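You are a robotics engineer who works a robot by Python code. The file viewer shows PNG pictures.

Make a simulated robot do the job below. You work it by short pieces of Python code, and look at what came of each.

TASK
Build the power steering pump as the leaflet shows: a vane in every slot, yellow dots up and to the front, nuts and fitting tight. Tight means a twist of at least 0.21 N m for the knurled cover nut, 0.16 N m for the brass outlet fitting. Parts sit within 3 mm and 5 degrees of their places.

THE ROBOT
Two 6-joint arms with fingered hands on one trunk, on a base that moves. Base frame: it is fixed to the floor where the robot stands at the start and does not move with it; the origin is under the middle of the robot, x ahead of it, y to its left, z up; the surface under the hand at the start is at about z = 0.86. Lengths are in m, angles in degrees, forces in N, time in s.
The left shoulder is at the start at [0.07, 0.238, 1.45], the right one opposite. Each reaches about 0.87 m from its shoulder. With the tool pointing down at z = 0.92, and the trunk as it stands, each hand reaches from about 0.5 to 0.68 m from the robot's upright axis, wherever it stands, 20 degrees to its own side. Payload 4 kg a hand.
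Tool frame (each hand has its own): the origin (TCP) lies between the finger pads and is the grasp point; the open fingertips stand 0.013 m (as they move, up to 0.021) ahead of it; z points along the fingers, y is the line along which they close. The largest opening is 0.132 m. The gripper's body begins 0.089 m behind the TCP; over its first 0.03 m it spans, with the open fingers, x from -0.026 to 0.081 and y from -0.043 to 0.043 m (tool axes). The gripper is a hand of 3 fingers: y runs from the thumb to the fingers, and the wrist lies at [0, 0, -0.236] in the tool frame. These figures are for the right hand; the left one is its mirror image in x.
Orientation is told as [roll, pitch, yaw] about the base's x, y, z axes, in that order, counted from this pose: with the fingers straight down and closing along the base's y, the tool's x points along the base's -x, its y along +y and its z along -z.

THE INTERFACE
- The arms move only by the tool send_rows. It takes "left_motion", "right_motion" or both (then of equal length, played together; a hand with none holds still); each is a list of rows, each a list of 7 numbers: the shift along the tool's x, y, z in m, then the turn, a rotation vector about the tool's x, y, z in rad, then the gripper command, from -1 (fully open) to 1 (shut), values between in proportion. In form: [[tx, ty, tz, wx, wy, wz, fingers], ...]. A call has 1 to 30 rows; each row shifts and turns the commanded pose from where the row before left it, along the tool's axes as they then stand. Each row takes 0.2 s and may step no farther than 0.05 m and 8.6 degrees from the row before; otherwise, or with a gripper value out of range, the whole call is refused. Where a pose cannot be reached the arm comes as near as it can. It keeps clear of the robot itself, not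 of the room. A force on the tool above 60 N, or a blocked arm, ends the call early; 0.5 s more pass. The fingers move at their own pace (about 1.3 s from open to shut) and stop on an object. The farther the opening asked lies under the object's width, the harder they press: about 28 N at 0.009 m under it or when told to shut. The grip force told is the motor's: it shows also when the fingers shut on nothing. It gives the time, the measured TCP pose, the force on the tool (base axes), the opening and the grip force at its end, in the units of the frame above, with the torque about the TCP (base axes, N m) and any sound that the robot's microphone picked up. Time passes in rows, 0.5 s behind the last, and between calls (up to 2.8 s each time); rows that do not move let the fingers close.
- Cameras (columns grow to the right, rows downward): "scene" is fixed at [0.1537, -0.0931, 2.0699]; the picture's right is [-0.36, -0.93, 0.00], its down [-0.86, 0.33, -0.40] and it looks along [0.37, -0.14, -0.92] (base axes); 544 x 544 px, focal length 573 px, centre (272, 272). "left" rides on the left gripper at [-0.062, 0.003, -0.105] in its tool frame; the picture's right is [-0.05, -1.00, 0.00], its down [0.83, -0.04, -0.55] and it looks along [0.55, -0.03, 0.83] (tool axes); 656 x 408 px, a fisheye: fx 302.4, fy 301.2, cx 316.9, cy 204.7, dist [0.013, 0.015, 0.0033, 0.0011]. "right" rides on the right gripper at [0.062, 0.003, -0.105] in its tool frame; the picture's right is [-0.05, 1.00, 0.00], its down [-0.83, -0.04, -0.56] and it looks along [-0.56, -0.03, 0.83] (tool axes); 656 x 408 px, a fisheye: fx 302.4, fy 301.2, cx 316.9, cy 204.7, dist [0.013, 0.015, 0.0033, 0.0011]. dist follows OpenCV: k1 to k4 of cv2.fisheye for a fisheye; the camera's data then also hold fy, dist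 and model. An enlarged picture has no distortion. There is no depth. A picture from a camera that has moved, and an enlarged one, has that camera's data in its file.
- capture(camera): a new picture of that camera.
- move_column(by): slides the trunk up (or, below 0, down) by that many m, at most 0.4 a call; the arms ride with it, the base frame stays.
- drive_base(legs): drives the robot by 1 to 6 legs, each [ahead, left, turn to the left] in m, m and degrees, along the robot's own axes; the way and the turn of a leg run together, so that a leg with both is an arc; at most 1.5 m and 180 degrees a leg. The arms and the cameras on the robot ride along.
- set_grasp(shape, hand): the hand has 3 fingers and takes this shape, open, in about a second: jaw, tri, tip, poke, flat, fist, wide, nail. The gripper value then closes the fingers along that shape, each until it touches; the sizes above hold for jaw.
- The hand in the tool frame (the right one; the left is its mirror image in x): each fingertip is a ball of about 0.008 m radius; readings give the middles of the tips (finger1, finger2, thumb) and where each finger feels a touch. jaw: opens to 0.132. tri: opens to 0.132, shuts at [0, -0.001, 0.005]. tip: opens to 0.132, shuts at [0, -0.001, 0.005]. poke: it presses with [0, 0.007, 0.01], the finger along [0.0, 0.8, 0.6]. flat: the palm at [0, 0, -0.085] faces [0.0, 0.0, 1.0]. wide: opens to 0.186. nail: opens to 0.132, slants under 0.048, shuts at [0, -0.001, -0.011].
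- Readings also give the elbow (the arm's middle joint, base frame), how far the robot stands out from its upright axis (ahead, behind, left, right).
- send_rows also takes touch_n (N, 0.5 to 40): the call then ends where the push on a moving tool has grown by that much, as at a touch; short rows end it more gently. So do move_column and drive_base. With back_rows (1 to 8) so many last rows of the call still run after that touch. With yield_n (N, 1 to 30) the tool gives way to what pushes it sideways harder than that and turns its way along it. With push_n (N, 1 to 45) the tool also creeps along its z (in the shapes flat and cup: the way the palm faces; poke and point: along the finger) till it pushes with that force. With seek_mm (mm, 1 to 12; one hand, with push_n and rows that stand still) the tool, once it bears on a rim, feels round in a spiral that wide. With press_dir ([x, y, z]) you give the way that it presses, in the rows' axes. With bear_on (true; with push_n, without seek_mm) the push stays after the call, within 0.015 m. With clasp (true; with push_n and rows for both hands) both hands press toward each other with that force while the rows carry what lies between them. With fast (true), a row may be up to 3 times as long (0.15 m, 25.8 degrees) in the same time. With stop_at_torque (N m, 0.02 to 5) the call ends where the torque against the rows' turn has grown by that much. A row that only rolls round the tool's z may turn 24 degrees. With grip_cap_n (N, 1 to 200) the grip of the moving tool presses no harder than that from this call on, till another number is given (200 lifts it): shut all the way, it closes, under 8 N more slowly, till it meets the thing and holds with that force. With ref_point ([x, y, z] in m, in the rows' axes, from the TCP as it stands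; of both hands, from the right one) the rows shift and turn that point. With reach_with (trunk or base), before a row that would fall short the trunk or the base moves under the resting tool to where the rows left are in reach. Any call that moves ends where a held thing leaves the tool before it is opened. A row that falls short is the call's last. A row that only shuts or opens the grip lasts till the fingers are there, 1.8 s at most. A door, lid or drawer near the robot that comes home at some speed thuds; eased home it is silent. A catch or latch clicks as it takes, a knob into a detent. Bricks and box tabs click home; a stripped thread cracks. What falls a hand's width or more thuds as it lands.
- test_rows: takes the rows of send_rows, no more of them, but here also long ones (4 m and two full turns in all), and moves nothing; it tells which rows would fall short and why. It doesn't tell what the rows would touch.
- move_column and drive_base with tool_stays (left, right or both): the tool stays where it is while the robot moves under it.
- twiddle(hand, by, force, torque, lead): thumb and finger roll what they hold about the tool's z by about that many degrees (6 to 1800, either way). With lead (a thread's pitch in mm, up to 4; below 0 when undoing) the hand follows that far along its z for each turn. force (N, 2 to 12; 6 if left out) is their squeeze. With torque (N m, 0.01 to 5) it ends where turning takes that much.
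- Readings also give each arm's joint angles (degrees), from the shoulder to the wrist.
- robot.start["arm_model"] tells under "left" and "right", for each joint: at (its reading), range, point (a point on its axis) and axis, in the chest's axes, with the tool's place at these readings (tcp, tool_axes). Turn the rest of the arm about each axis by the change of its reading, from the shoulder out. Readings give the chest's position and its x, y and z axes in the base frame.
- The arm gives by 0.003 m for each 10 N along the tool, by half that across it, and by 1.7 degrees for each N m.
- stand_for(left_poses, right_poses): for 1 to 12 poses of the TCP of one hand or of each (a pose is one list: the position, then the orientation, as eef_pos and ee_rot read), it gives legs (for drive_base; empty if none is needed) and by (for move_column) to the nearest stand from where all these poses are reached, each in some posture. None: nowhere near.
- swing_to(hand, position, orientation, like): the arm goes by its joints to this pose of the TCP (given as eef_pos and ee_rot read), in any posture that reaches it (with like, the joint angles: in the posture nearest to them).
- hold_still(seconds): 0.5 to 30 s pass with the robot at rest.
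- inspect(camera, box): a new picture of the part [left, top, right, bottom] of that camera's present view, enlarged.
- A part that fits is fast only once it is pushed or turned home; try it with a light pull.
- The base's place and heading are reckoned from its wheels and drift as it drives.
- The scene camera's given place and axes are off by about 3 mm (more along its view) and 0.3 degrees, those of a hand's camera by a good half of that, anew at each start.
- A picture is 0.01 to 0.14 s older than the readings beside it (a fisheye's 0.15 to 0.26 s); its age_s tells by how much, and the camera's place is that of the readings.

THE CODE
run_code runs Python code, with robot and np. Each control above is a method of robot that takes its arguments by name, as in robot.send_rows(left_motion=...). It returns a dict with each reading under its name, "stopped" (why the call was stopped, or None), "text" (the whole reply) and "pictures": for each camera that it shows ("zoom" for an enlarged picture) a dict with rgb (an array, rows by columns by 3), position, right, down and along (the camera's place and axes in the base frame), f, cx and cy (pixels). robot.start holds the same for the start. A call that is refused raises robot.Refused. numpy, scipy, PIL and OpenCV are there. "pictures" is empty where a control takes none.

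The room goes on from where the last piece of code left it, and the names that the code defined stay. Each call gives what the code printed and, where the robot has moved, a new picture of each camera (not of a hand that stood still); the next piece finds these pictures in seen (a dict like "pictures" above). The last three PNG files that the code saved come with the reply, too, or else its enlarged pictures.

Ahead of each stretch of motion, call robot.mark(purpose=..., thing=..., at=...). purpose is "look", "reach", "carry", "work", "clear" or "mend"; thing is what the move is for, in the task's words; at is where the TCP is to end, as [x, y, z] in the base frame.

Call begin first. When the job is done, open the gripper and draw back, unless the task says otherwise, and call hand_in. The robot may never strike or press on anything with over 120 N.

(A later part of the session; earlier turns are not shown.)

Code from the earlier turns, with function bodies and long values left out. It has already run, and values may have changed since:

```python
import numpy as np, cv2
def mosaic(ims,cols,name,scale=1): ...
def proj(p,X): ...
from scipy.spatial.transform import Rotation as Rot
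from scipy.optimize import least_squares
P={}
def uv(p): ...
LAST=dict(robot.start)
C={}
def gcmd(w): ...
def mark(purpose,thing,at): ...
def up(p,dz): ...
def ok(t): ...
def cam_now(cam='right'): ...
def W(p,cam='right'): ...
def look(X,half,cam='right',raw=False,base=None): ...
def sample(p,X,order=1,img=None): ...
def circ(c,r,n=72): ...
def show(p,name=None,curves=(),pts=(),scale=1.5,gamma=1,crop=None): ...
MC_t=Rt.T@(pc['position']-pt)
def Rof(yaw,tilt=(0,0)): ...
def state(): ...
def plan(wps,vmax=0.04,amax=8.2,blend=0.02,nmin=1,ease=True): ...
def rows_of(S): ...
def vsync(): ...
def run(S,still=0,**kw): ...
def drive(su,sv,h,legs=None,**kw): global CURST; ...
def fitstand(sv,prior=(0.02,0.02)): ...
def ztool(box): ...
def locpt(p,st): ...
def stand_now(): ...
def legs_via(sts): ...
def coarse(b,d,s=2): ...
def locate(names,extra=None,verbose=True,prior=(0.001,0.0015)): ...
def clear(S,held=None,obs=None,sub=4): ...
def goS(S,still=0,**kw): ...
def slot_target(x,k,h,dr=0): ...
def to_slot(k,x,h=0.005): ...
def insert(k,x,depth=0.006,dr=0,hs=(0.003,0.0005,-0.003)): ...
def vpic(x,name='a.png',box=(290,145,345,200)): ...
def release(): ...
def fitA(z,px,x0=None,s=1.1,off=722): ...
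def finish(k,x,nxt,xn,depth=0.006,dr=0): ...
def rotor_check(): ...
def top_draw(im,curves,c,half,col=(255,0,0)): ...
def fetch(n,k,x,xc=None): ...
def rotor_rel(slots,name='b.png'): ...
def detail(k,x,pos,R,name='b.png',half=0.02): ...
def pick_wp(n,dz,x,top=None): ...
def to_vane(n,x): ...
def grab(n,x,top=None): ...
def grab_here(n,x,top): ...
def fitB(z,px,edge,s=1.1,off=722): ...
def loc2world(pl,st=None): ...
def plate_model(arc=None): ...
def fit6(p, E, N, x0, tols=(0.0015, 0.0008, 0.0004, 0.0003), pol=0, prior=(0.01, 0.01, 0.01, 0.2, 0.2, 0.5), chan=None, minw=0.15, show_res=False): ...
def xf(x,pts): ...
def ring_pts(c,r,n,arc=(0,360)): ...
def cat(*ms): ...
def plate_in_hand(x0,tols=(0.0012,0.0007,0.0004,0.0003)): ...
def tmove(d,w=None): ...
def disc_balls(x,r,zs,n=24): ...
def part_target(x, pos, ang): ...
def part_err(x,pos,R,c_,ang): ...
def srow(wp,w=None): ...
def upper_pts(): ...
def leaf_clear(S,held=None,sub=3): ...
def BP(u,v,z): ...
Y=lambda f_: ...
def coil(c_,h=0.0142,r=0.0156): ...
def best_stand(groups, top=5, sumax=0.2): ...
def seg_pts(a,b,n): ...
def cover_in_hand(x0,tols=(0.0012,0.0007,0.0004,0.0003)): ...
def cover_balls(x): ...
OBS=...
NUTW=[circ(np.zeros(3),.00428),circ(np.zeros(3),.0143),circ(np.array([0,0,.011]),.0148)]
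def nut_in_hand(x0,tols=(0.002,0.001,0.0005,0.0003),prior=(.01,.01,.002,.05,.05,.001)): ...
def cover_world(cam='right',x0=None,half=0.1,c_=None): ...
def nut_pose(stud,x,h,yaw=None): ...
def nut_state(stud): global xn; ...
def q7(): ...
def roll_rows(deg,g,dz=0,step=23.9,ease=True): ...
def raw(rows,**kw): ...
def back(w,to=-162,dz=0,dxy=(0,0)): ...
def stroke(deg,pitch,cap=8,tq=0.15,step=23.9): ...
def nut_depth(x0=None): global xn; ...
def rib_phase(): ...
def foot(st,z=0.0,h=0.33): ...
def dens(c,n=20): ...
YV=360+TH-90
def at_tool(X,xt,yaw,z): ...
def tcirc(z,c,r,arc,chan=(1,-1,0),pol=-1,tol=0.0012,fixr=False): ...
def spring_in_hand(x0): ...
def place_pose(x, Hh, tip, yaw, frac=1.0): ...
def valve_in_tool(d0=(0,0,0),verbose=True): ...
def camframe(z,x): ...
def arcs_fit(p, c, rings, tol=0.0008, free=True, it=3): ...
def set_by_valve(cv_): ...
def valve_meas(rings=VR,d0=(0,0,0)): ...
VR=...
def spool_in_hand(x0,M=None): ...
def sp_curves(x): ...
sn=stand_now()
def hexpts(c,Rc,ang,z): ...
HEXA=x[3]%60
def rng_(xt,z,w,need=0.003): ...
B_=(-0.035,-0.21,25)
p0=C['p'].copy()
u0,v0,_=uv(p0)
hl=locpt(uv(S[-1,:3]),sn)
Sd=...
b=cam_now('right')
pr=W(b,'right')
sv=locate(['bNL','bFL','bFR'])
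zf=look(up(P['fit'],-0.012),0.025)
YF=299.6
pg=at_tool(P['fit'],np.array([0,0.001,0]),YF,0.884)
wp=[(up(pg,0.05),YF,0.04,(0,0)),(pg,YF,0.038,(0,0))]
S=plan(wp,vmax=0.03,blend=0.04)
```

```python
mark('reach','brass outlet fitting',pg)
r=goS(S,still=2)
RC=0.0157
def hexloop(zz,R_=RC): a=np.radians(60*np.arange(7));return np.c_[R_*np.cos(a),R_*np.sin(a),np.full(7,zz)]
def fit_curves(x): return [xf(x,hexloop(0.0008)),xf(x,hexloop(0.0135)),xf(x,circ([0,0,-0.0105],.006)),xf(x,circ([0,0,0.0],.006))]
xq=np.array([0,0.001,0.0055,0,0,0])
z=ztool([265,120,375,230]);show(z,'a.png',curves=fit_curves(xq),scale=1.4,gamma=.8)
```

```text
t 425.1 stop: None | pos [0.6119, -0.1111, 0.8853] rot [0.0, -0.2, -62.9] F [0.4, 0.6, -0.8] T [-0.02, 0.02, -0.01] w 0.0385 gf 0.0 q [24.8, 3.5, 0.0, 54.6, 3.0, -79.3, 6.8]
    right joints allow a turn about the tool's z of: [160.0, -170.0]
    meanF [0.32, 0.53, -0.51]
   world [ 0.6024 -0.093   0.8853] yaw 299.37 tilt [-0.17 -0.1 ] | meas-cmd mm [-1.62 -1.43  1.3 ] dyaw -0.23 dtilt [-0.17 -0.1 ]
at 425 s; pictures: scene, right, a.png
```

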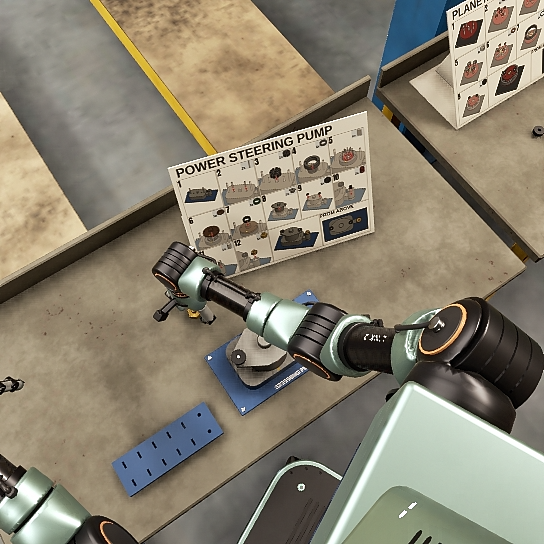

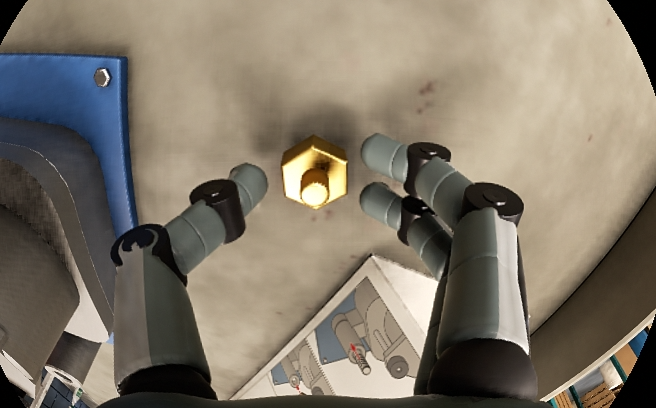

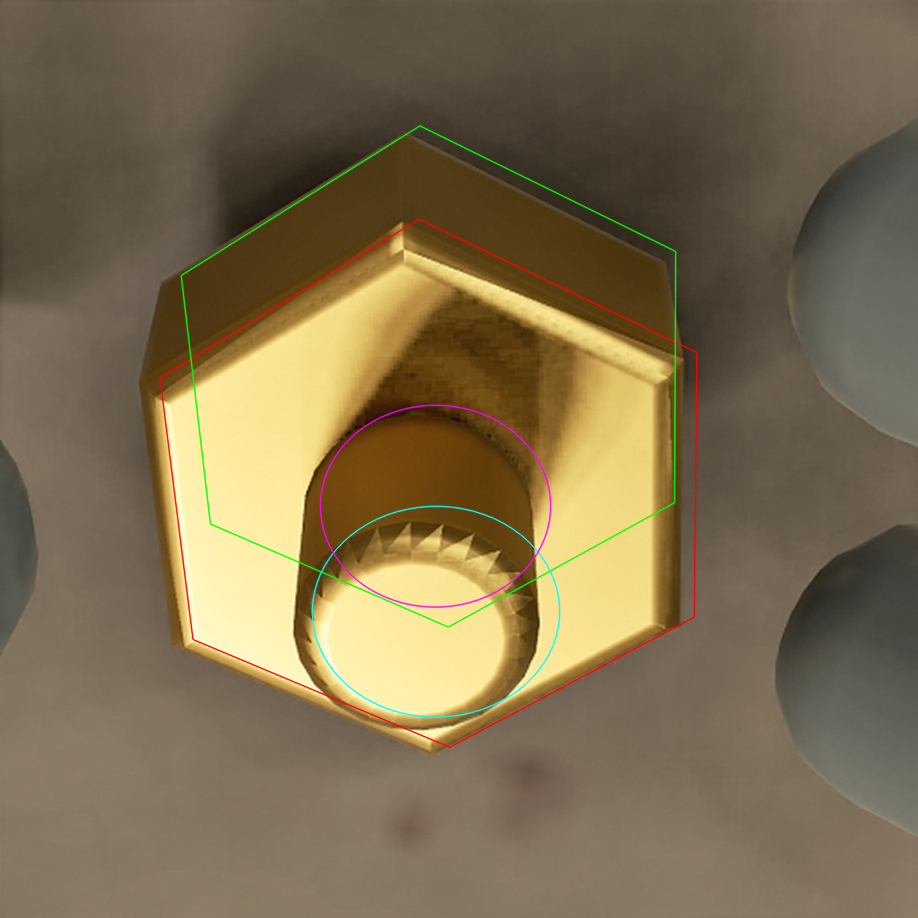

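```python
def hex_edges(ks,zz,n=14,R_=RC):
    L=hexloop(zz,R_);E=[];N=[]
    for k in ks:
        a,b_=L[k],L[k+1];t=np.linspace(.1,.9,n)[:,None];E.append(a+(b_-a)*t);m=(a+b_)/2;m[2]=0;N.append(np.tile(m/np.linalg.norm(m),(n,1)))
    return np.concatenate(E),np.concatenate(N)
def hex_model(x):
    # silhouette: edges that face the camera show their lower rim, the others their upper rim
    cam=Rot.from_rotvec(x[3:]).inv().apply(MC_t-x[:3]);ms=[]
    for k in range(6):
        a=np.radians(60*k+30);front=cam[0]*np.cos(a)+cam[1]*np.sin(a)>RC*.866
        ms.append(hex_edges([k],0.0133 if front else 0.0008))
    return cat(*ms)
def fit_in_hand(x0,tols=(0.002,0.001,0.0005,0.0003),prior=(.004,.004,.002,.01,.01,.3),box=[265,120,375,230]):
    z=ztool(box);x,g=fit6(z,*hex_model(x0),x0,tols=tols,pol=-1,chan=(1,0,-1),prior=prior);return x,z
xq,z=fit_in_hand(np.array([-0.0003,0.0001,0.0055,0,0,0]))
show(z,'a.png',curves=fit_curves(xq),scale=1.4,gamma=.8)
```

```text
fit6 t [-0.45  0.24  5.53] yaw 0.66 axis [ 0.   -1.07] inl 0.86
at 425 s; pictures: a.png
```

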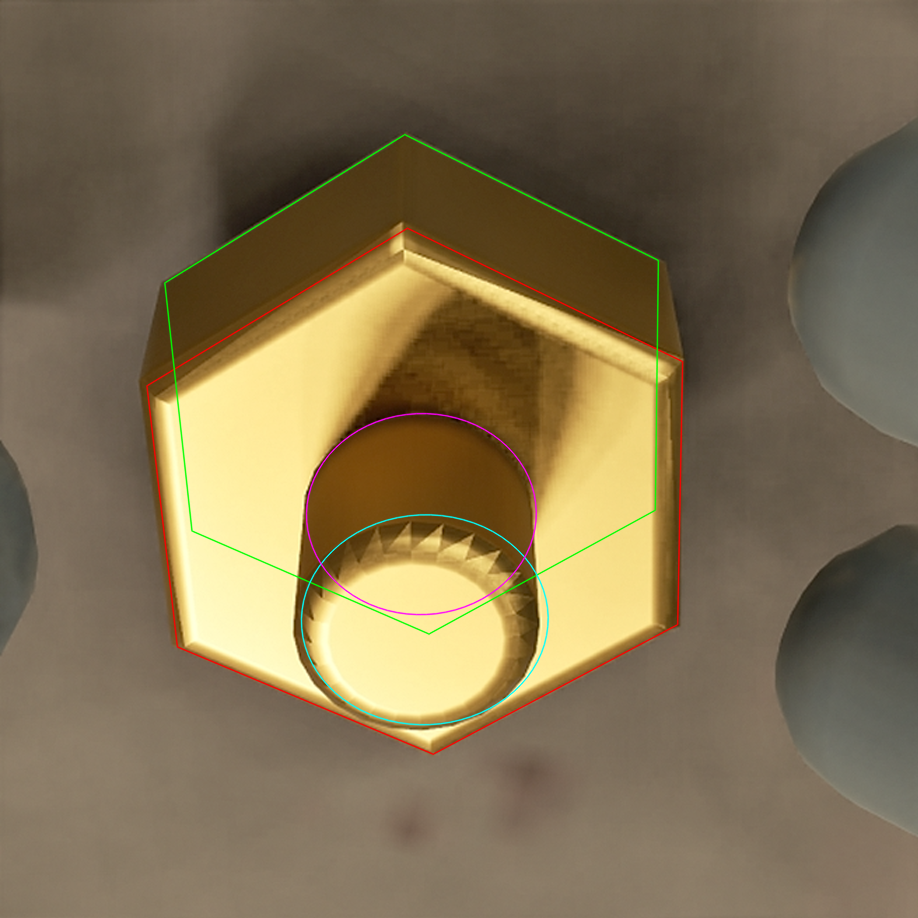

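```python
tp=np.array([(402,222),(684,357),(681,626),(433,754),(176,646),(140,382)])/1.4;bt={0:(406,134),1:(665,261),5:(162,283)}
def f(y):
    x=np.array([y[0],y[1],0.0055,0,0,y[2]]);T=proj(z,xf(x,hexloop(y[4],y[3]))[:6]);Bt=proj(z,xf(x,hexloop(y[5],y[3]))[:6]);q=proj(z,xf(x,circ([0,0,y[6]],y[7],360)))*1.4;q0=proj(z,xf(x,circ([0,0,0],y[7],360)))*1.4
    return np.r_[(T-tp).ravel(),np.concatenate([Bt[k]-np.array(q_)/1.4 for k,q_ in bt.items()]),(np.array([q[:,0].min(),q[:,0].max(),q[:,1].min(),q0[:,1].min()])-[293,539,520,414])/1.4]
s=least_squares(f,[0,0,0,.0158,.0008,.0135,-.0105,.006],x_scale=.001);print((s.x*1000).round(2),np.abs(s.fun).max())
```

```text
[ -0.41   0.11   4.18  15.92   1.01  13.07 -10.93   5.96] 1.576901454312008
at 425 s; pictures: none, as the robot has not moved
```

```python
RC=0.01592
def hexloop(zz,R_=None): R_=R_ or RC;a=np.radians(60*np.arange(7));return np.c_[R_*np.cos(a),R_*np.sin(a),np.full(7,zz)]
def fit_curves(x): return [xf(x,hexloop(0.001)),xf(x,hexloop(0.01307)),xf(x,circ([0,0,-0.01093],.00596))]
def hex_model(x):
    cam=Rot.from_rotvec(x[3:]).inv().apply(MC_t-x[:3]);ms=[]
    for k in range(6):
        a=np.radians(60*k+30);front=cam[0]*np.cos(a)+cam[1]*np.sin(a)>RC*.866
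        ms.append(hex_edges([k],0.01307 if front else 0.001,R_=RC))
    return cat(*ms)
s1=tmove([-0.0004,-0.0006,0.0042],w=0.031);s2=s1.copy();s2[4]=0
mark('reach','brass outlet fitting',s1[:3])
r=run([s1,s1,s2],still=2,grip_cap_n=8)
xq,z=fit_in_hand(np.array([0,0.0008,0.0013,0,0,0]),tols=(0.0012,0.0006,0.0004,0.0003),prior=(.004,.004,.002,.02,.02,.3))
show(z,'a.png',curves=fit_curves(xq),scale=1.4,gamma=.8)
```

```text
t 427.9 stop: None | pos [0.6122, -0.1105, 0.8816] rot [0.0, -0.2, -62.9] F [0.6, 1.6, -0.2] T [-0.01, -0.03, -0.01] w 0.0225 gf 8.1 q [24.7, 3.4, 0.0, 53.9, 2.9, -78.6, 6.8]
    right_touch: [[0.0072, 0.0138, 0.0048], [-0.0068, 0.0135, 0.0051], [-0.0001, -0.0128, 0.0041]]
    right joints allow a turn about the tool's z of: [160.0, -170.0]
    meanF [0.02, -0.01, 0.13]
   world [ 0.6026 -0.0924  0.8816] yaw 299.37 tilt [-0.17 -0.1 ] | meas-cmd mm [-1.02 -0.18  1.8 ] dyaw -0.23 dtilt [-0.17 -0.1 ]
   fit6 t [-0.49  1.49  1.74] yaw 0.97 axis [ 0.14 -1.  ] inl 0.71
at 428 s; pictures: scene, right, a.png
```

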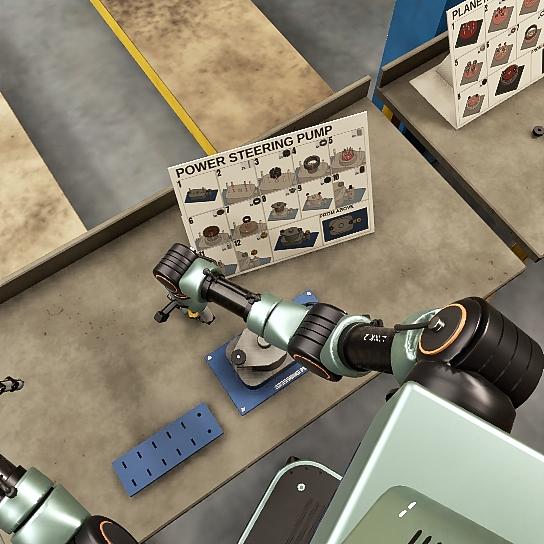

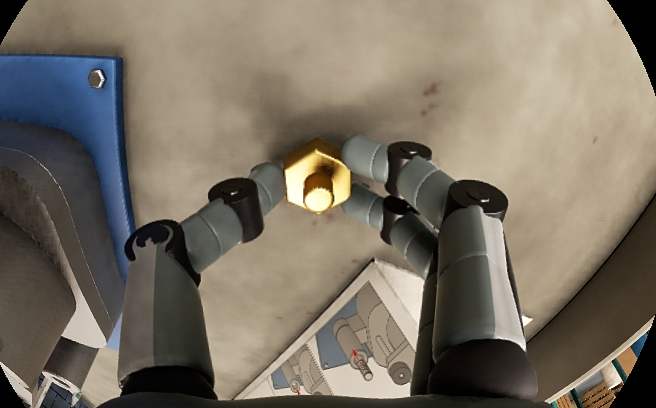

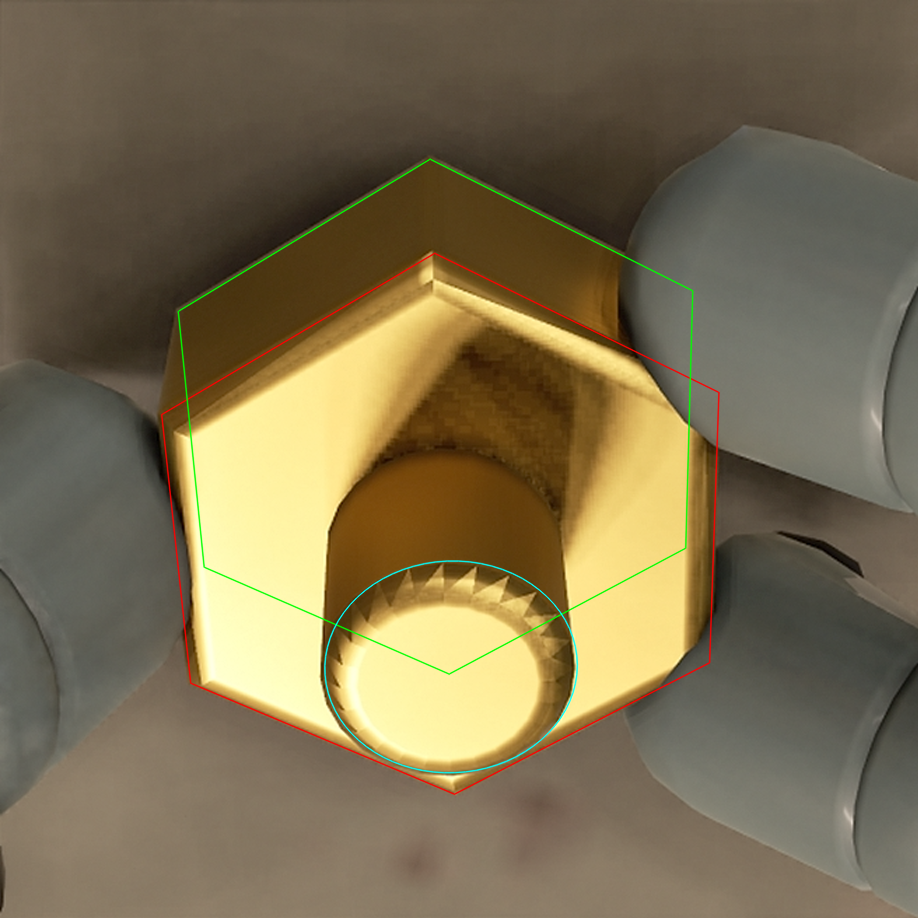

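```python
def hex_model(x):
    cam=Rot.from_rotvec(x[3:]).inv().apply(MC_t-x[:3]);ms=[]
    for k in range(6):
        a=np.radians(60*k+30);front=cam[0]*np.cos(a)+cam[1]*np.sin(a)>RC*.866
        ms.append(hex_edges([k],0.01307 if front else 0.001,R_=RC))
    ca=np.degrees(np.arctan2(cam[1],cam[0]))
    for zz in np.linspace(-0.0105,-0.002,8):
        for sg in(-1,1): ms.append(ring_pts((0,0,zz),.00596,1,arc=(ca+sg*84.5,ca+sg*84.5+1)))
    ms.append(ring_pts((0,0,-0.01093),.00596,10,arc=(ca+95,ca+150)));ms.append(ring_pts((0,0,-0.01093),.00596,10,arc=(ca-150,ca-95)))
    return cat(*ms)
xq,z=fit_in_hand(xq,tols=(0.0006,0.0004,0.0003),prior=(.004,.004,.002,.02,.02,.3))
FH=0.020
Y0=YV+20
tg=place_pose(xq,FH,up(P['valve'],0.005),Y0);print(tg.round(4))
p0=C['p'].copy();u0,v0,_=uv(p0)
wp=[(up(p0,0.03),None,0,None),(BP(0.505,-0.33,0.962),None,0,None),(BP(0.46,-0.41,0.976),None,0,None),(up(tg[:3],0.016),tg[3],0,tg[5:]),(tg[:3],tg[3],0,tg[5:])]
S=plan(wp,vmax=0.03,blend=0.035);S[:,4]=0;held=np.r_[disc_balls(xq,.016,[0.002,0.012]),disc_balls(xq,.008,[FH-.002])]
OBS.pop('fit',None)
S2_=S.copy();S2_[:,4]=0.022
print(len(S),clear(S2_,held),leaf_clear(S2_,held));print(robot.test_rows(right_motion=rows_of(S))['text'])
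```

```text
fit6 t [-0.47  1.42  1.72] yaw 0.76 axis [ 0.12 -0.44] inl 0.75
[  0.4852  -0.3126   0.9589 303.258    0.       0.1386  -0.4371]
12 {'studL': 81.8, 'studR': 21.8, 'valve': 5.0, 'cboss': 40.9, 'cup': 20.4, 'flL': 60.3, 'flR': 9.3, 'nutL': 70.8, 'nutR': 10.8} 50.2
every row is in reach
right fingertips at the last pose, as now bent (base frame): [[0.495, -0.305, 0.956], [0.508, -0.326, 0.956], [0.468, -0.336, 0.957]]
at 428 s; pictures: scene, 1902_zoom.png
```

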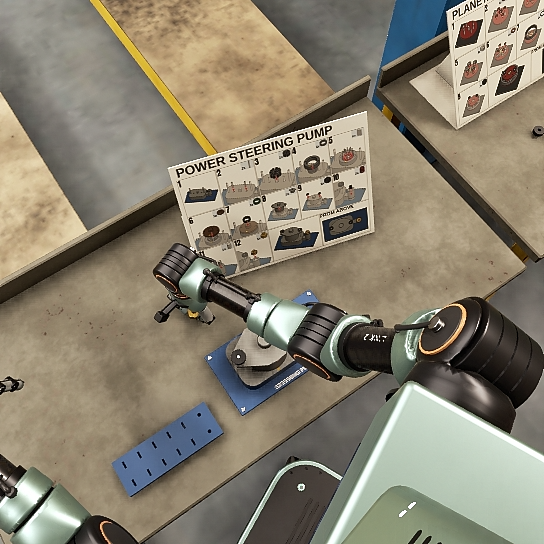

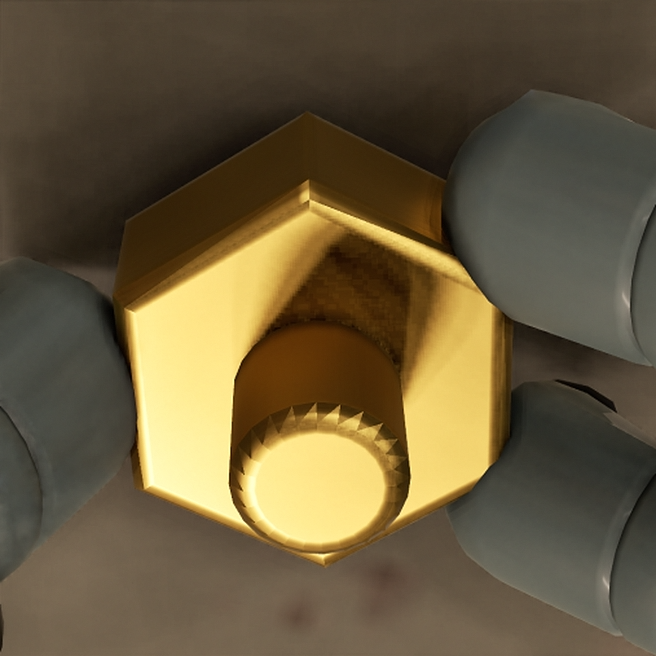

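```python
tg=place_pose(xq,FH,up(P['valve'],0.005),Y0,frac=0.0)
wp[-2:]=[(up(tg[:3],0.016),tg[3],0,(0,0)),(tg[:3],tg[3],0,(0,0))]
S=plan(wp,vmax=0.03,blend=0.035);S[:,4]=0
mark('carry','brass outlet fitting',tg[:3])
r=goS(S,still=2)
xv,xnn,zn=valve_in_tool();print('valve by nut',(xv[:3]*1000).round(2))
xq,z2=fit_in_hand(xq,tols=(0.0008,0.0004,0.0003),prior=(.004,.004,.002,.02,.02,.3));print('stub end',(xf(xq,[[0,0,FH]])[0]*1000).round(2))
z=ztool([265,110,375,220])
mosaic([show(zn,curves=[xf(xnn,c_) for c_ in NUTW[:2]],scale=1.2,gamma=.6),show(z,curves=[xf(xv,circ([0,0,zz],r_)) for r_,zz,_,_ in VR]+fit_curves(xq),scale=1.4,gamma=.6)],2,'a.png')
```

```text
t 431.1 stop: None | pos [0.4853, -0.3264, 0.9616] rot [0.1, 0.1, -58.8] F [0.8, 0.4, -0.5] T [0.0, -0.01, 0.02] w 0.0221 gf 8.2 q [-23.0, 37.3, 0.0, 114.2, 33.9, -86.6, 19.2]
    right_touch: [[0.0061, 0.0132, 0.0054], [-0.0078, 0.014, 0.005], [-0.0002, -0.0132, 0.0046]]
    right joints allow a turn about the tool's z of: [150.0, -190.0]
    meanF [0.25, -0.06, -0.95]
   world [ 0.4844 -0.3132  0.9616] yaw 303.47 tilt [ 0.14 -0.03] | meas-cmd mm [-0.97 -0.59  2.68] dyaw 0.21 dtilt [ 0.14 -0.03]
   fit6 t [ 46.46  17.57 -20.6 ] yaw 0.00 axis [ 0.02 -0.01] inl 0.48
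valve by nut [-0.79  0.39 25.3 ]
   fit6 t [-0.79  1.51  1.95] yaw 0.78 axis [ 0.69 -0.41] inl 0.71
stub end [-0.56  1.37 21.95]
at 431 s; pictures: scene, right, a.png
```

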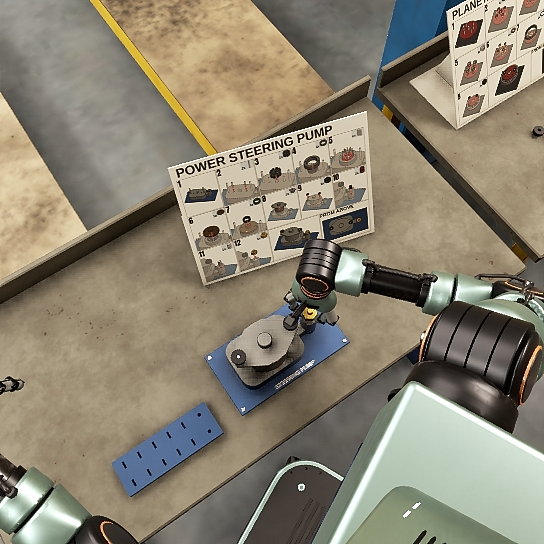

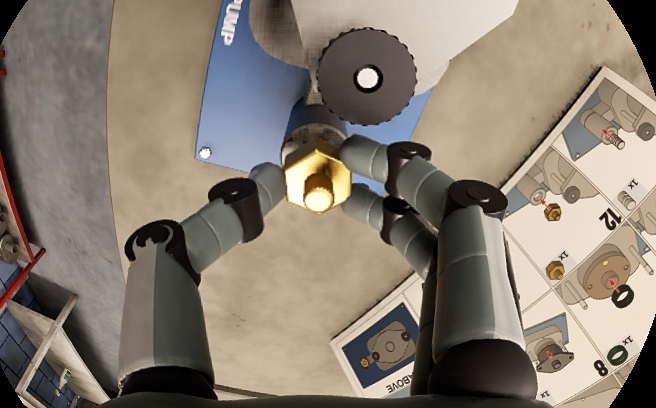

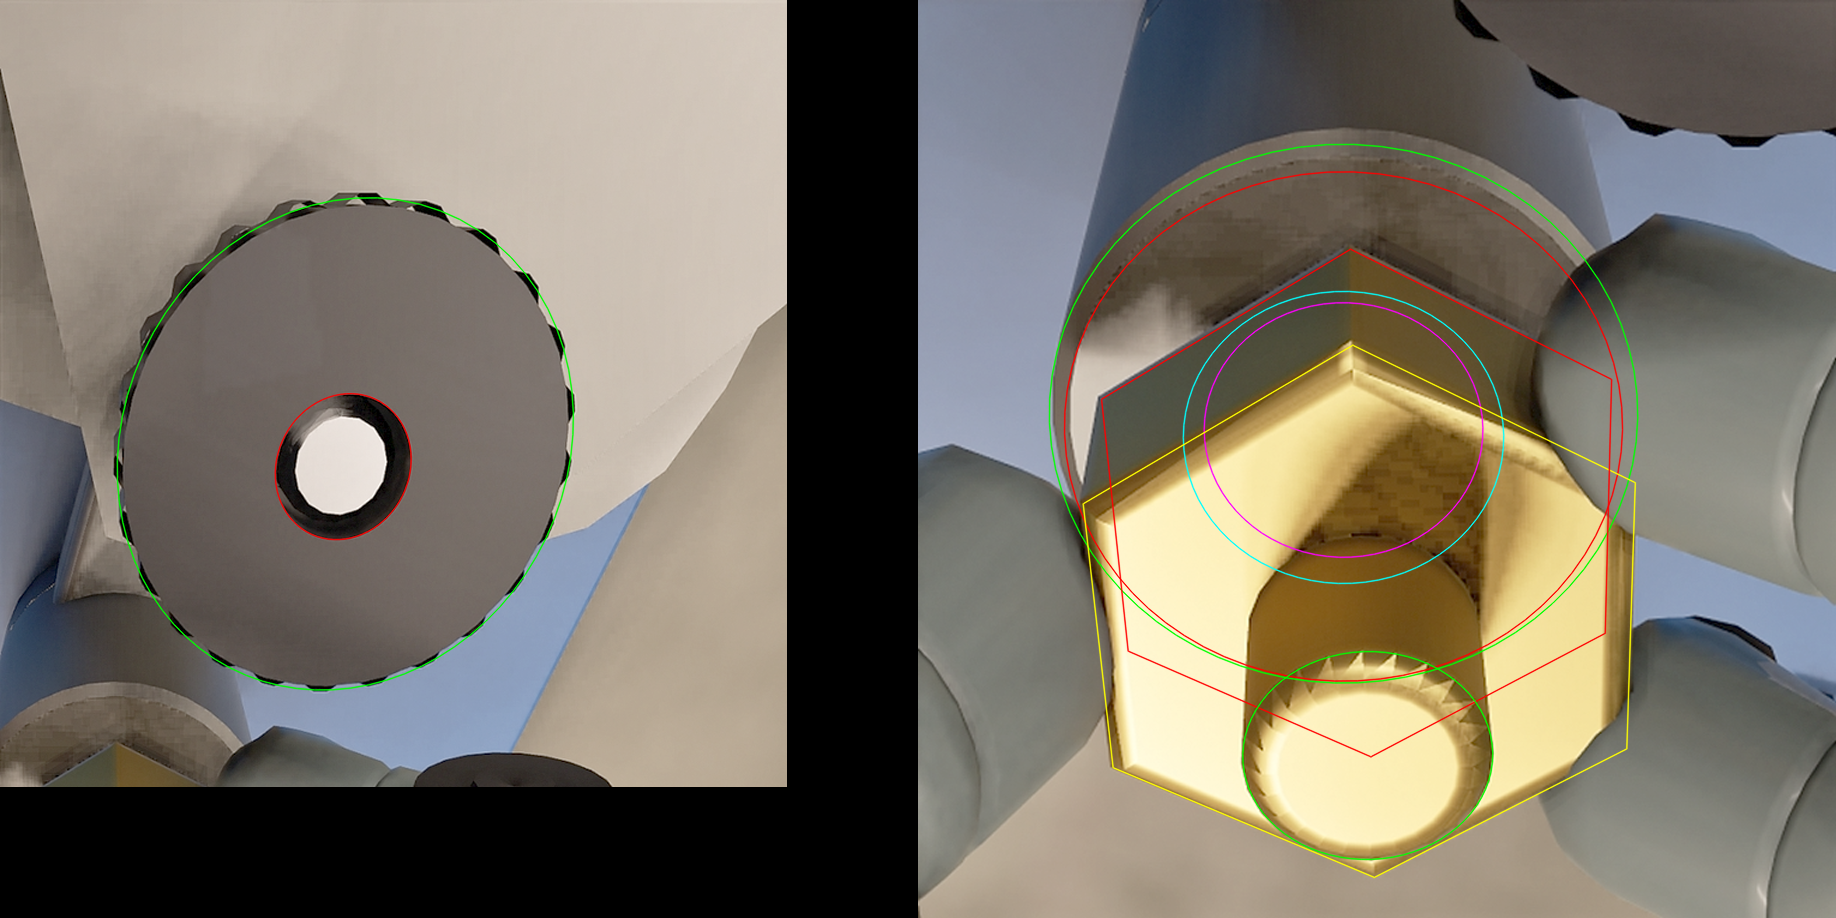

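```python
def nut_refine(zn,x0):
    ray=x0[:3]-MC_t;ray/=np.linalg.norm(ray);g=np.log(zn['rgb'].astype(float).mean(2)+6);E_,N_=ring_pts((0,0,0),.0143,240);best=[]
    def score(t):
        x=np.r_[t,x0[3:]];a=sample(zn,xf(x,E_-N_*0.00012),img=g);b_=sample(zn,xf(x,E_+N_*0.00012),img=g);ref=sample(zn,xf(x,E_-N_*0.0009),img=g)
        return np.nanmean(np.minimum(np.abs(b_-ref),.25)-np.minimum(np.abs(a-ref),.25))
    from scipy.optimize import minimize
    for d in (-.001,0,.001,.002,.003):
        s=minimize(lambda t:-score(x0[:3]+ray*(d+t[2]*.004)+np.r_[t[:2]*.001,0]),np.zeros(3),method='Nelder-Mead',options=dict(initial_simplex=np.r_[np.zeros((1,3)),np.eye(3)*.15],xatol=.005))
        best.append((s.fun,x0[:3]+ray*(d+s.x[2]*.004)+np.r_[s.x[:2]*.001,0]))
    f_,t=min(best,key=lambda a:a[0]);print('   nut',(t*1000).round(2),round(f_,3));return np.r_[t,x0[3:]]
def valve_meas2(arcs=[(-80,35)]):
    xv,xnn,zn=valve_in_tool();x2=nut_refine(zn,xnn);xv[:3]+=x2[:3]-xnn[:3]
    z=ztool([265,110,375,220]);zv=camframe(z,xv)
    c,rs=arcs_fit(zv,[0.0005,0.0002,0],[(0.01656,0,arcs,0),(0.01761,0.0015,arcs,0)],tol=0.0005,free=False)
    cv_=xf(xv,[np.r_[c[:2],0]])[0];print('   valve in tool',(cv_*1000).round(2));return cv_,z,np.r_[cv_,xv[3:]],zn,x2
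cv_,z,xv,zn,x2=valve_meas2([(-88,40)])
mosaic([show(zn,curves=[xf(x2,c_) for c_ in NUTW[:2]],scale=1.2,gamma=.6),show(z,curves=[xf(xv,circ([0,0,zz],r_)) for r_,zz,_,_ in VR]+[xf(xq,circ([0,0,FH],.008))],scale=1.4,gamma=.6)],2,'a.png')
```

```text
fit6 t [ 46.46  17.57 -20.59] yaw 0.00 axis [ 0.02 -0.02] inl 0.49
   nut [ 45.98  17.97 -18.18] -0.218
   centre [ 0.54 -0.26] radii [16.56 17.61] inl 0.84
   valve in tool [-0.73  0.54 27.72]
at 431 s; pictures: a.png
```

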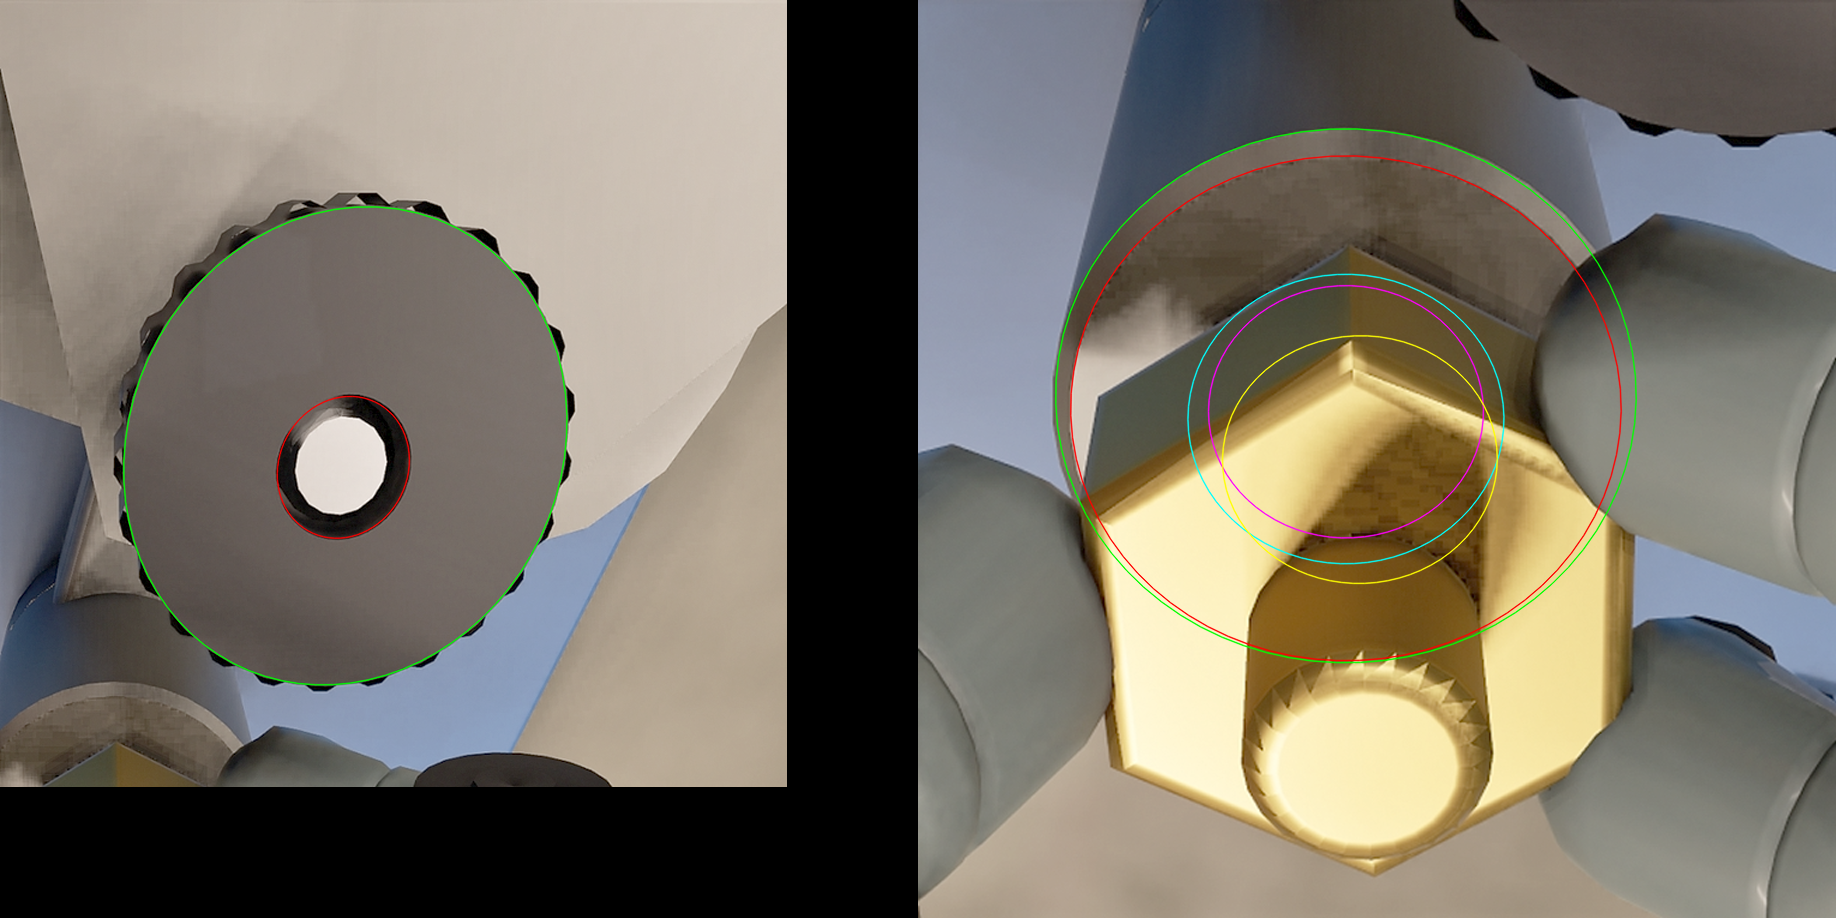

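```python
VR=[(0.01686,0,None,0),(0.01793,0.0015,None,0),(0.0097,0,None,0),(0.0085,0.0012,None,0)]
def valve_meas2(arcs=[(-88,40)]):
    xv,xnn,zn=valve_in_tool();x2=nut_refine(zn,xnn);xv[:3]+=x2[:3]-xnn[:3]
    z=ztool([265,110,375,220]);zv=camframe(z,xv)
    c,rs=arcs_fit(zv,[0.0002,0.0,0],[(0.01686,0,arcs,0),(0.01793,0.0015,arcs,0)],tol=0.0005,free=False)
    cv_=xf(xv,[np.r_[c[:2],0]])[0];print('   valve in tool',(cv_*1000).round(2));return cv_,z,np.r_[cv_,xv[3:]],zn,x2
cv_,z,xv,zn,x2=valve_meas2()
set_by_valve(cv_)
S=np.array([place_pose(xq,FH,up(P['valve'],dz),Y0,frac=0) for dz in(0.003,0.001,-0.001,-0.003,-0.005,-0.0065,-0.008)]);print(S.round(4)[[0,-1]],state().round(4))
mark('carry','brass outlet fitting',S[3,:3])
r=run(S,still=0,touch_n=2.5)
```

```text
fit6 t [ 46.46  17.57 -20.61] yaw 0.00 axis [ 0.02 -0.02] inl 0.49
   nut [ 45.99  17.97 -18.18] -0.217
   centre [ 0.2  -0.12] radii [16.86 17.93] inl 0.92
   valve in tool [-1.06  0.67 27.72]
[[  0.4852  -0.3125   0.9572 303.258    0.       0.       0.    ]
 [  0.4852  -0.3125   0.9462 303.258    0.       0.       0.    ]] [  0.4855  -0.3117   0.9599 303.258    0.       0.       0.    ]
t 432.7 stop: stopped in row 6 (right hand): the force on the tool changed by as much as was asked; the commanded pose now lies on the row's line, as far along as the tool got | pos [0.4855, -0.3269, 0.9538] rot [0.0, 0.1, -58.9] F [-0.4, -2.4, 0.0] T [0.03, -0.02, 0.02] w 0.0215 gf 8.5 q [-22.8, 36.0, 0.0, 112.8, 32.9, -86.0, 18.0]
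    right_touch: [[0.0069, 0.014, 0.0055], [-0.0084, 0.0147, 0.0058], [-0.0003, -0.0124, 0.0035]]
    right joints allow a turn about the tool's z of: [150.0, -190.0]
    stopped in row 6 (right hand): the force on the tool changed by as much as was asked; the commanded pose now lies on the row's line, as far along as the tool got
   world [ 0.4846 -0.3137  0.9538] yaw 303.37 tilt [0.08 0.06] | meas-cmd mm [-0.6  -1.13  7.64] dyaw 0.11 dtilt [0.08 0.06]
at 433 s; pictures: scene, right, 1916_zoom.png, 1917_zoom.png
```

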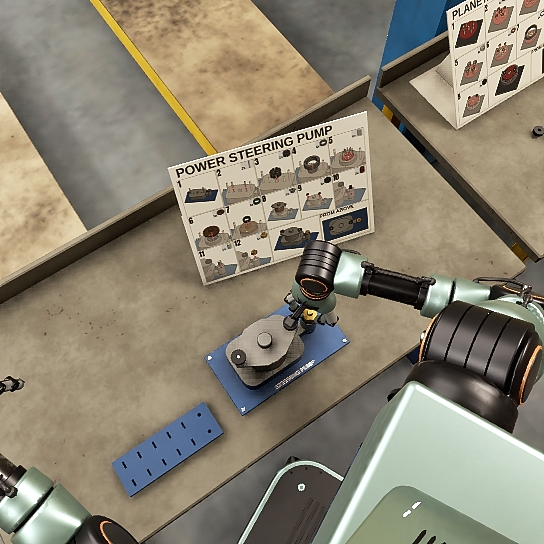

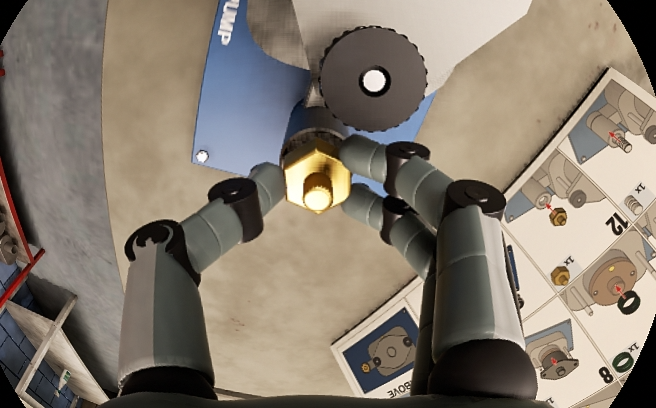

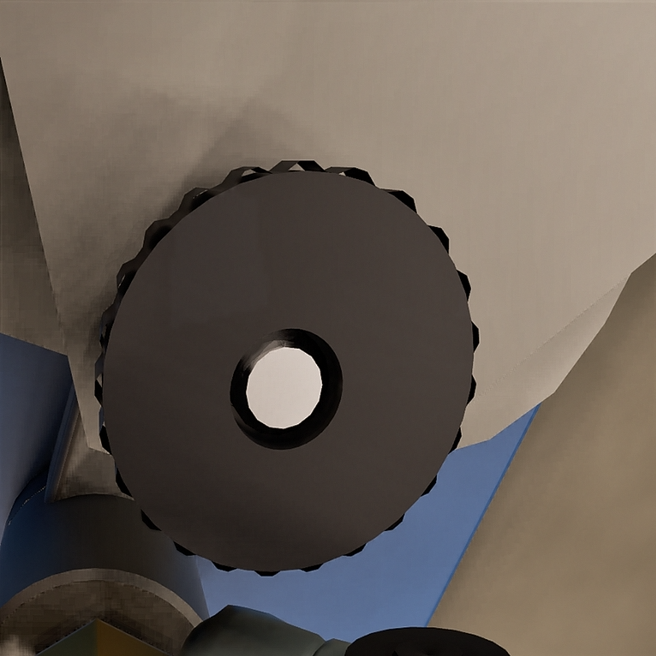

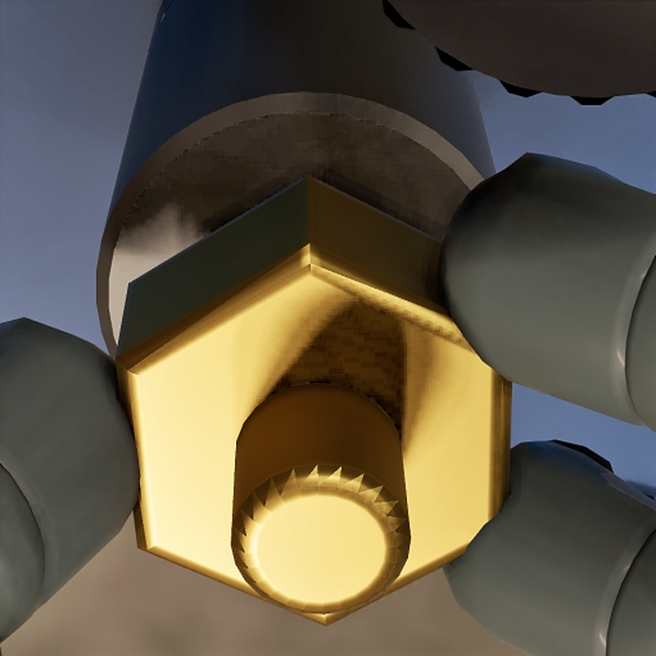

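```python
def fit_state(show_=True):
    global xq,cv_
    cv_,z,xv,zn,x2=valve_meas2()
    xq,z2=fit_in_hand(xq,tols=(0.0012,0.0006,0.0004,0.0003),prior=(.004,.004,.002,.02,.02,.3))
    hb=xf(xq,[[0,0,0.014]])[0];print('   hex bottom - boss top (mm)',((hb-cv_)*1000).round(2))
    if show_: mosaic([show(zn,curves=[xf(x2,c_) for c_ in NUTW[:2]],scale=1.2,gamma=.6),show(z,curves=[xf(xv,circ([0,0,zz],r_)) for r_,zz,_,_ in VR[:2]]+fit_curves(xq),scale=1.4,gamma=.6)],2,'a.png')
    return hb-cv_
C['p'][2]-=0.0015
g_=fit_state()
```

```text
fit6 t [ 46.94  18.3  -27.33] yaw 0.00 axis [-0.07 -0.  ] inl 0.47
   nut [ 46.64  18.59 -25.63] -0.223
   centre [ 0.27 -0.09] radii [16.86 17.93] inl 0.89
   valve in tool [-0.39  1.23 20.19]
   fit6 t [-0.71  1.25  2.34] yaw 0.96 axis [-0.17 -0.13] inl 0.73
   hex bottom - boss top (mm) [-0.37 -0.01 -3.85]
at 433 s; pictures: a.png
```

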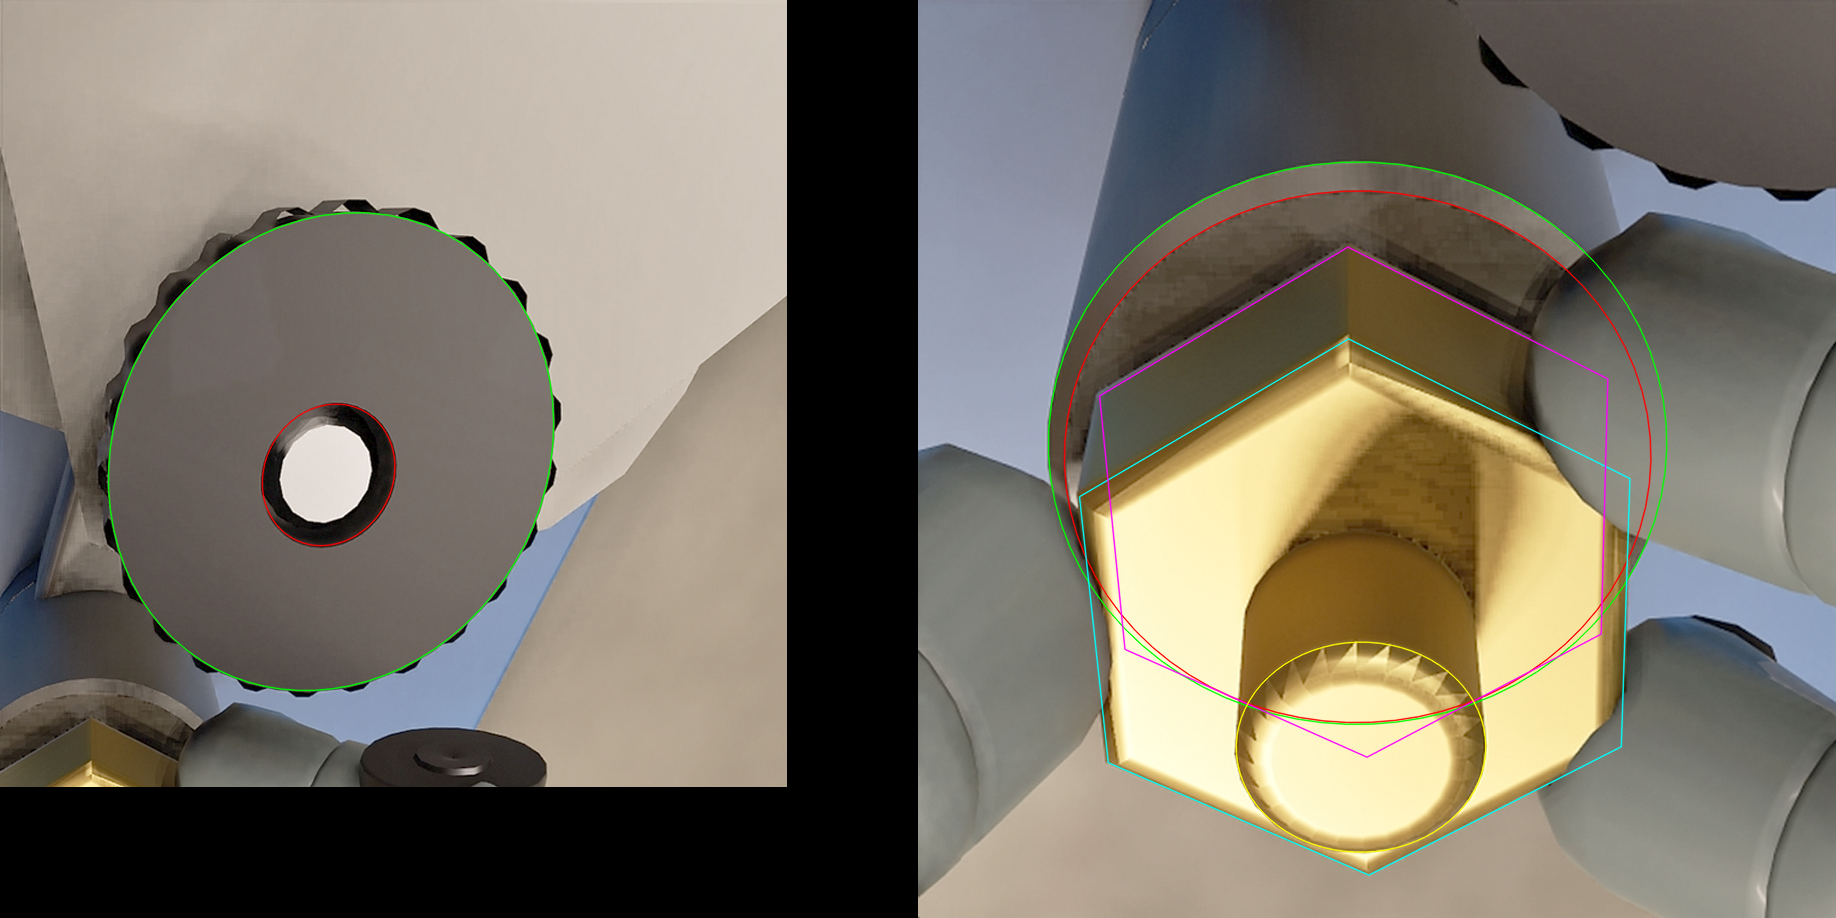

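```python
REF=[-0.0005,0.0012,0.0]
def cyc_rows(dz_back=0.0,feed=0.00025,deg=60,wo=0.034,first=False,back_deg=None):
    g=gcmd(wo);bd=deg if back_deg is None else back_deg
    tr=roll_rows(deg,1.0,feed,ease=False)
    if first: return tr
    return [[0,0,0,0,0,0,g]]+roll_rows(-bd,g,dz_back,ease=False)+[[0,0,0,0,0,0,1.0]]+tr
rows=cyc_rows(first=True,feed=0.0004)+cyc_rows(dz_back=0.0007)+cyc_rows()
print(len(rows))
mark('work','brass outlet fitting',np.r_[C['p'][:2],0.9475])
t0=LAST['time_s']
r=raw(rows,grip_cap_n=8,stop_at_torque=0.15,ref_point=REF)
print('yaw rel',C['yaw']-YV)
```

```text
19
t 440.6 stop: None | pos [0.4859, -0.3248, 0.9517] rot [-0.1, 0.2, -119.3] F [-0.8, 1.3, -0.4] T [0.01, 0.01, 0.04] w 0.0197 gf 6.8 q [-22.6, 35.5, 0.0, 112.4, 32.6, -85.8, 78.0]
    right_touch: [[0.0097, 0.0111, 0.0047], [-0.008, 0.0137, 0.0062], [-0.0001, -0.0127, 0.005]]
    right joints allow a turn about the tool's z of: [90.0, -250.0]
yaw rel -40.28981343122689
at 441 s; pictures: scene, right
```

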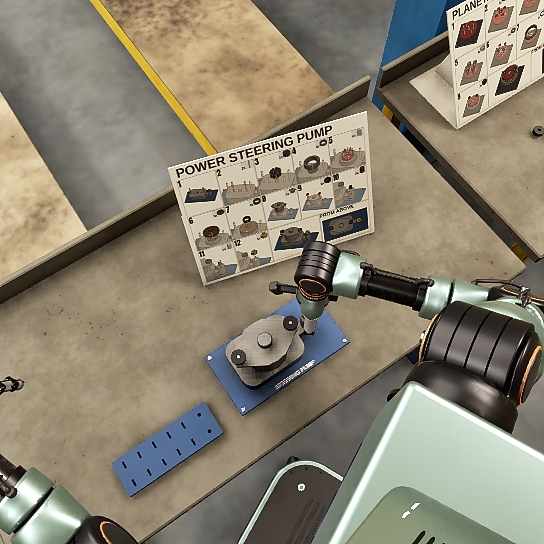

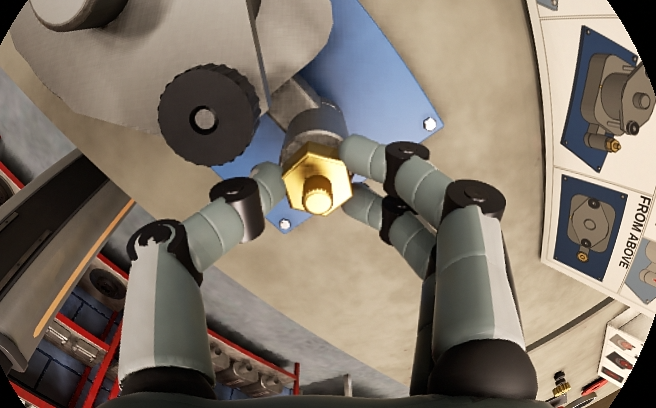

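```python
import io,contextlib
def fit_state(show_=True):
    global xq,cv_
    with contextlib.redirect_stdout(io.StringIO()):
        C['p']=P['valve']-Rof(C['yaw'],C['tilt'])@np.r_[cv_[:2],C['p'][2]-0.0015-P['valve'][2]] if False else C['p']
        p_keep=C['p'].copy();C['p']=P['valve']-Rof(C['yaw'],C['tilt'])@np.r_[cv_[:2],C['p'][2]-0.0014-P['valve'][2]]
        cv_,z,xv,zn,x2=valve_meas2([(-80,40)]);C['p']=p_keep
        best=None
        for a in np.radians(np.arange(-30,30,6.)):
            x0=np.r_[cv_[:2],xq[2],0,0,a];x,g=fit6(z,*hex_model(x0),x0,tols=(0.0012,0.0006,0.0004),pol=-1,chan=(1,0,-1),prior=(.003,.003,.002,.02,.02,.1))
            if best is None or g.mean()>best[0]: best=(g.mean(),x)
        x0=best[1];xq,g=fit6(z,*hex_model(x0),x0,tols=(0.0005,0.0003),pol=-1,chan=(1,0,-1),prior=(.003,.003,.002,.02,.02,.1))
    d=xf(xq,[[0,0,0.014]])[0]-cv_;gap=-(d[2]+d[0]/0.51)
    print('   valve',(cv_*1000).round(2),'hex',(xq[:3]*1000).round(2),'tilt',np.degrees(xq[3:5]).round(2),'phase %.1f'%np.degrees(xq[5]),'inl %.2f'%g.mean(),'| d',(d*1000).round(2),'gap %.2f'%(gap*1000))
    if show_: mosaic([show(zn,curves=[xf(x2,c_) for c_ in NUTW[:2]],scale=1.2,gamma=.6),show(z,curves=[xf(xv,circ([0,0,zz],r_)) for r_,zz,_,_ in VR[:2]]+fit_curves(xq),scale=1.4,gamma=.6)],2,'a.png')
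    return gap
gap=fit_state()
```

```text
valve [ 1.14  3.82 18.2 ] hex [2.69 4.34 0.64] tilt [-3.79 -2.31] phase -12.0 inl 0.26 | d [ 1.08  1.49 -3.61] gap 1.49
at 441 s; pictures: a.png
```

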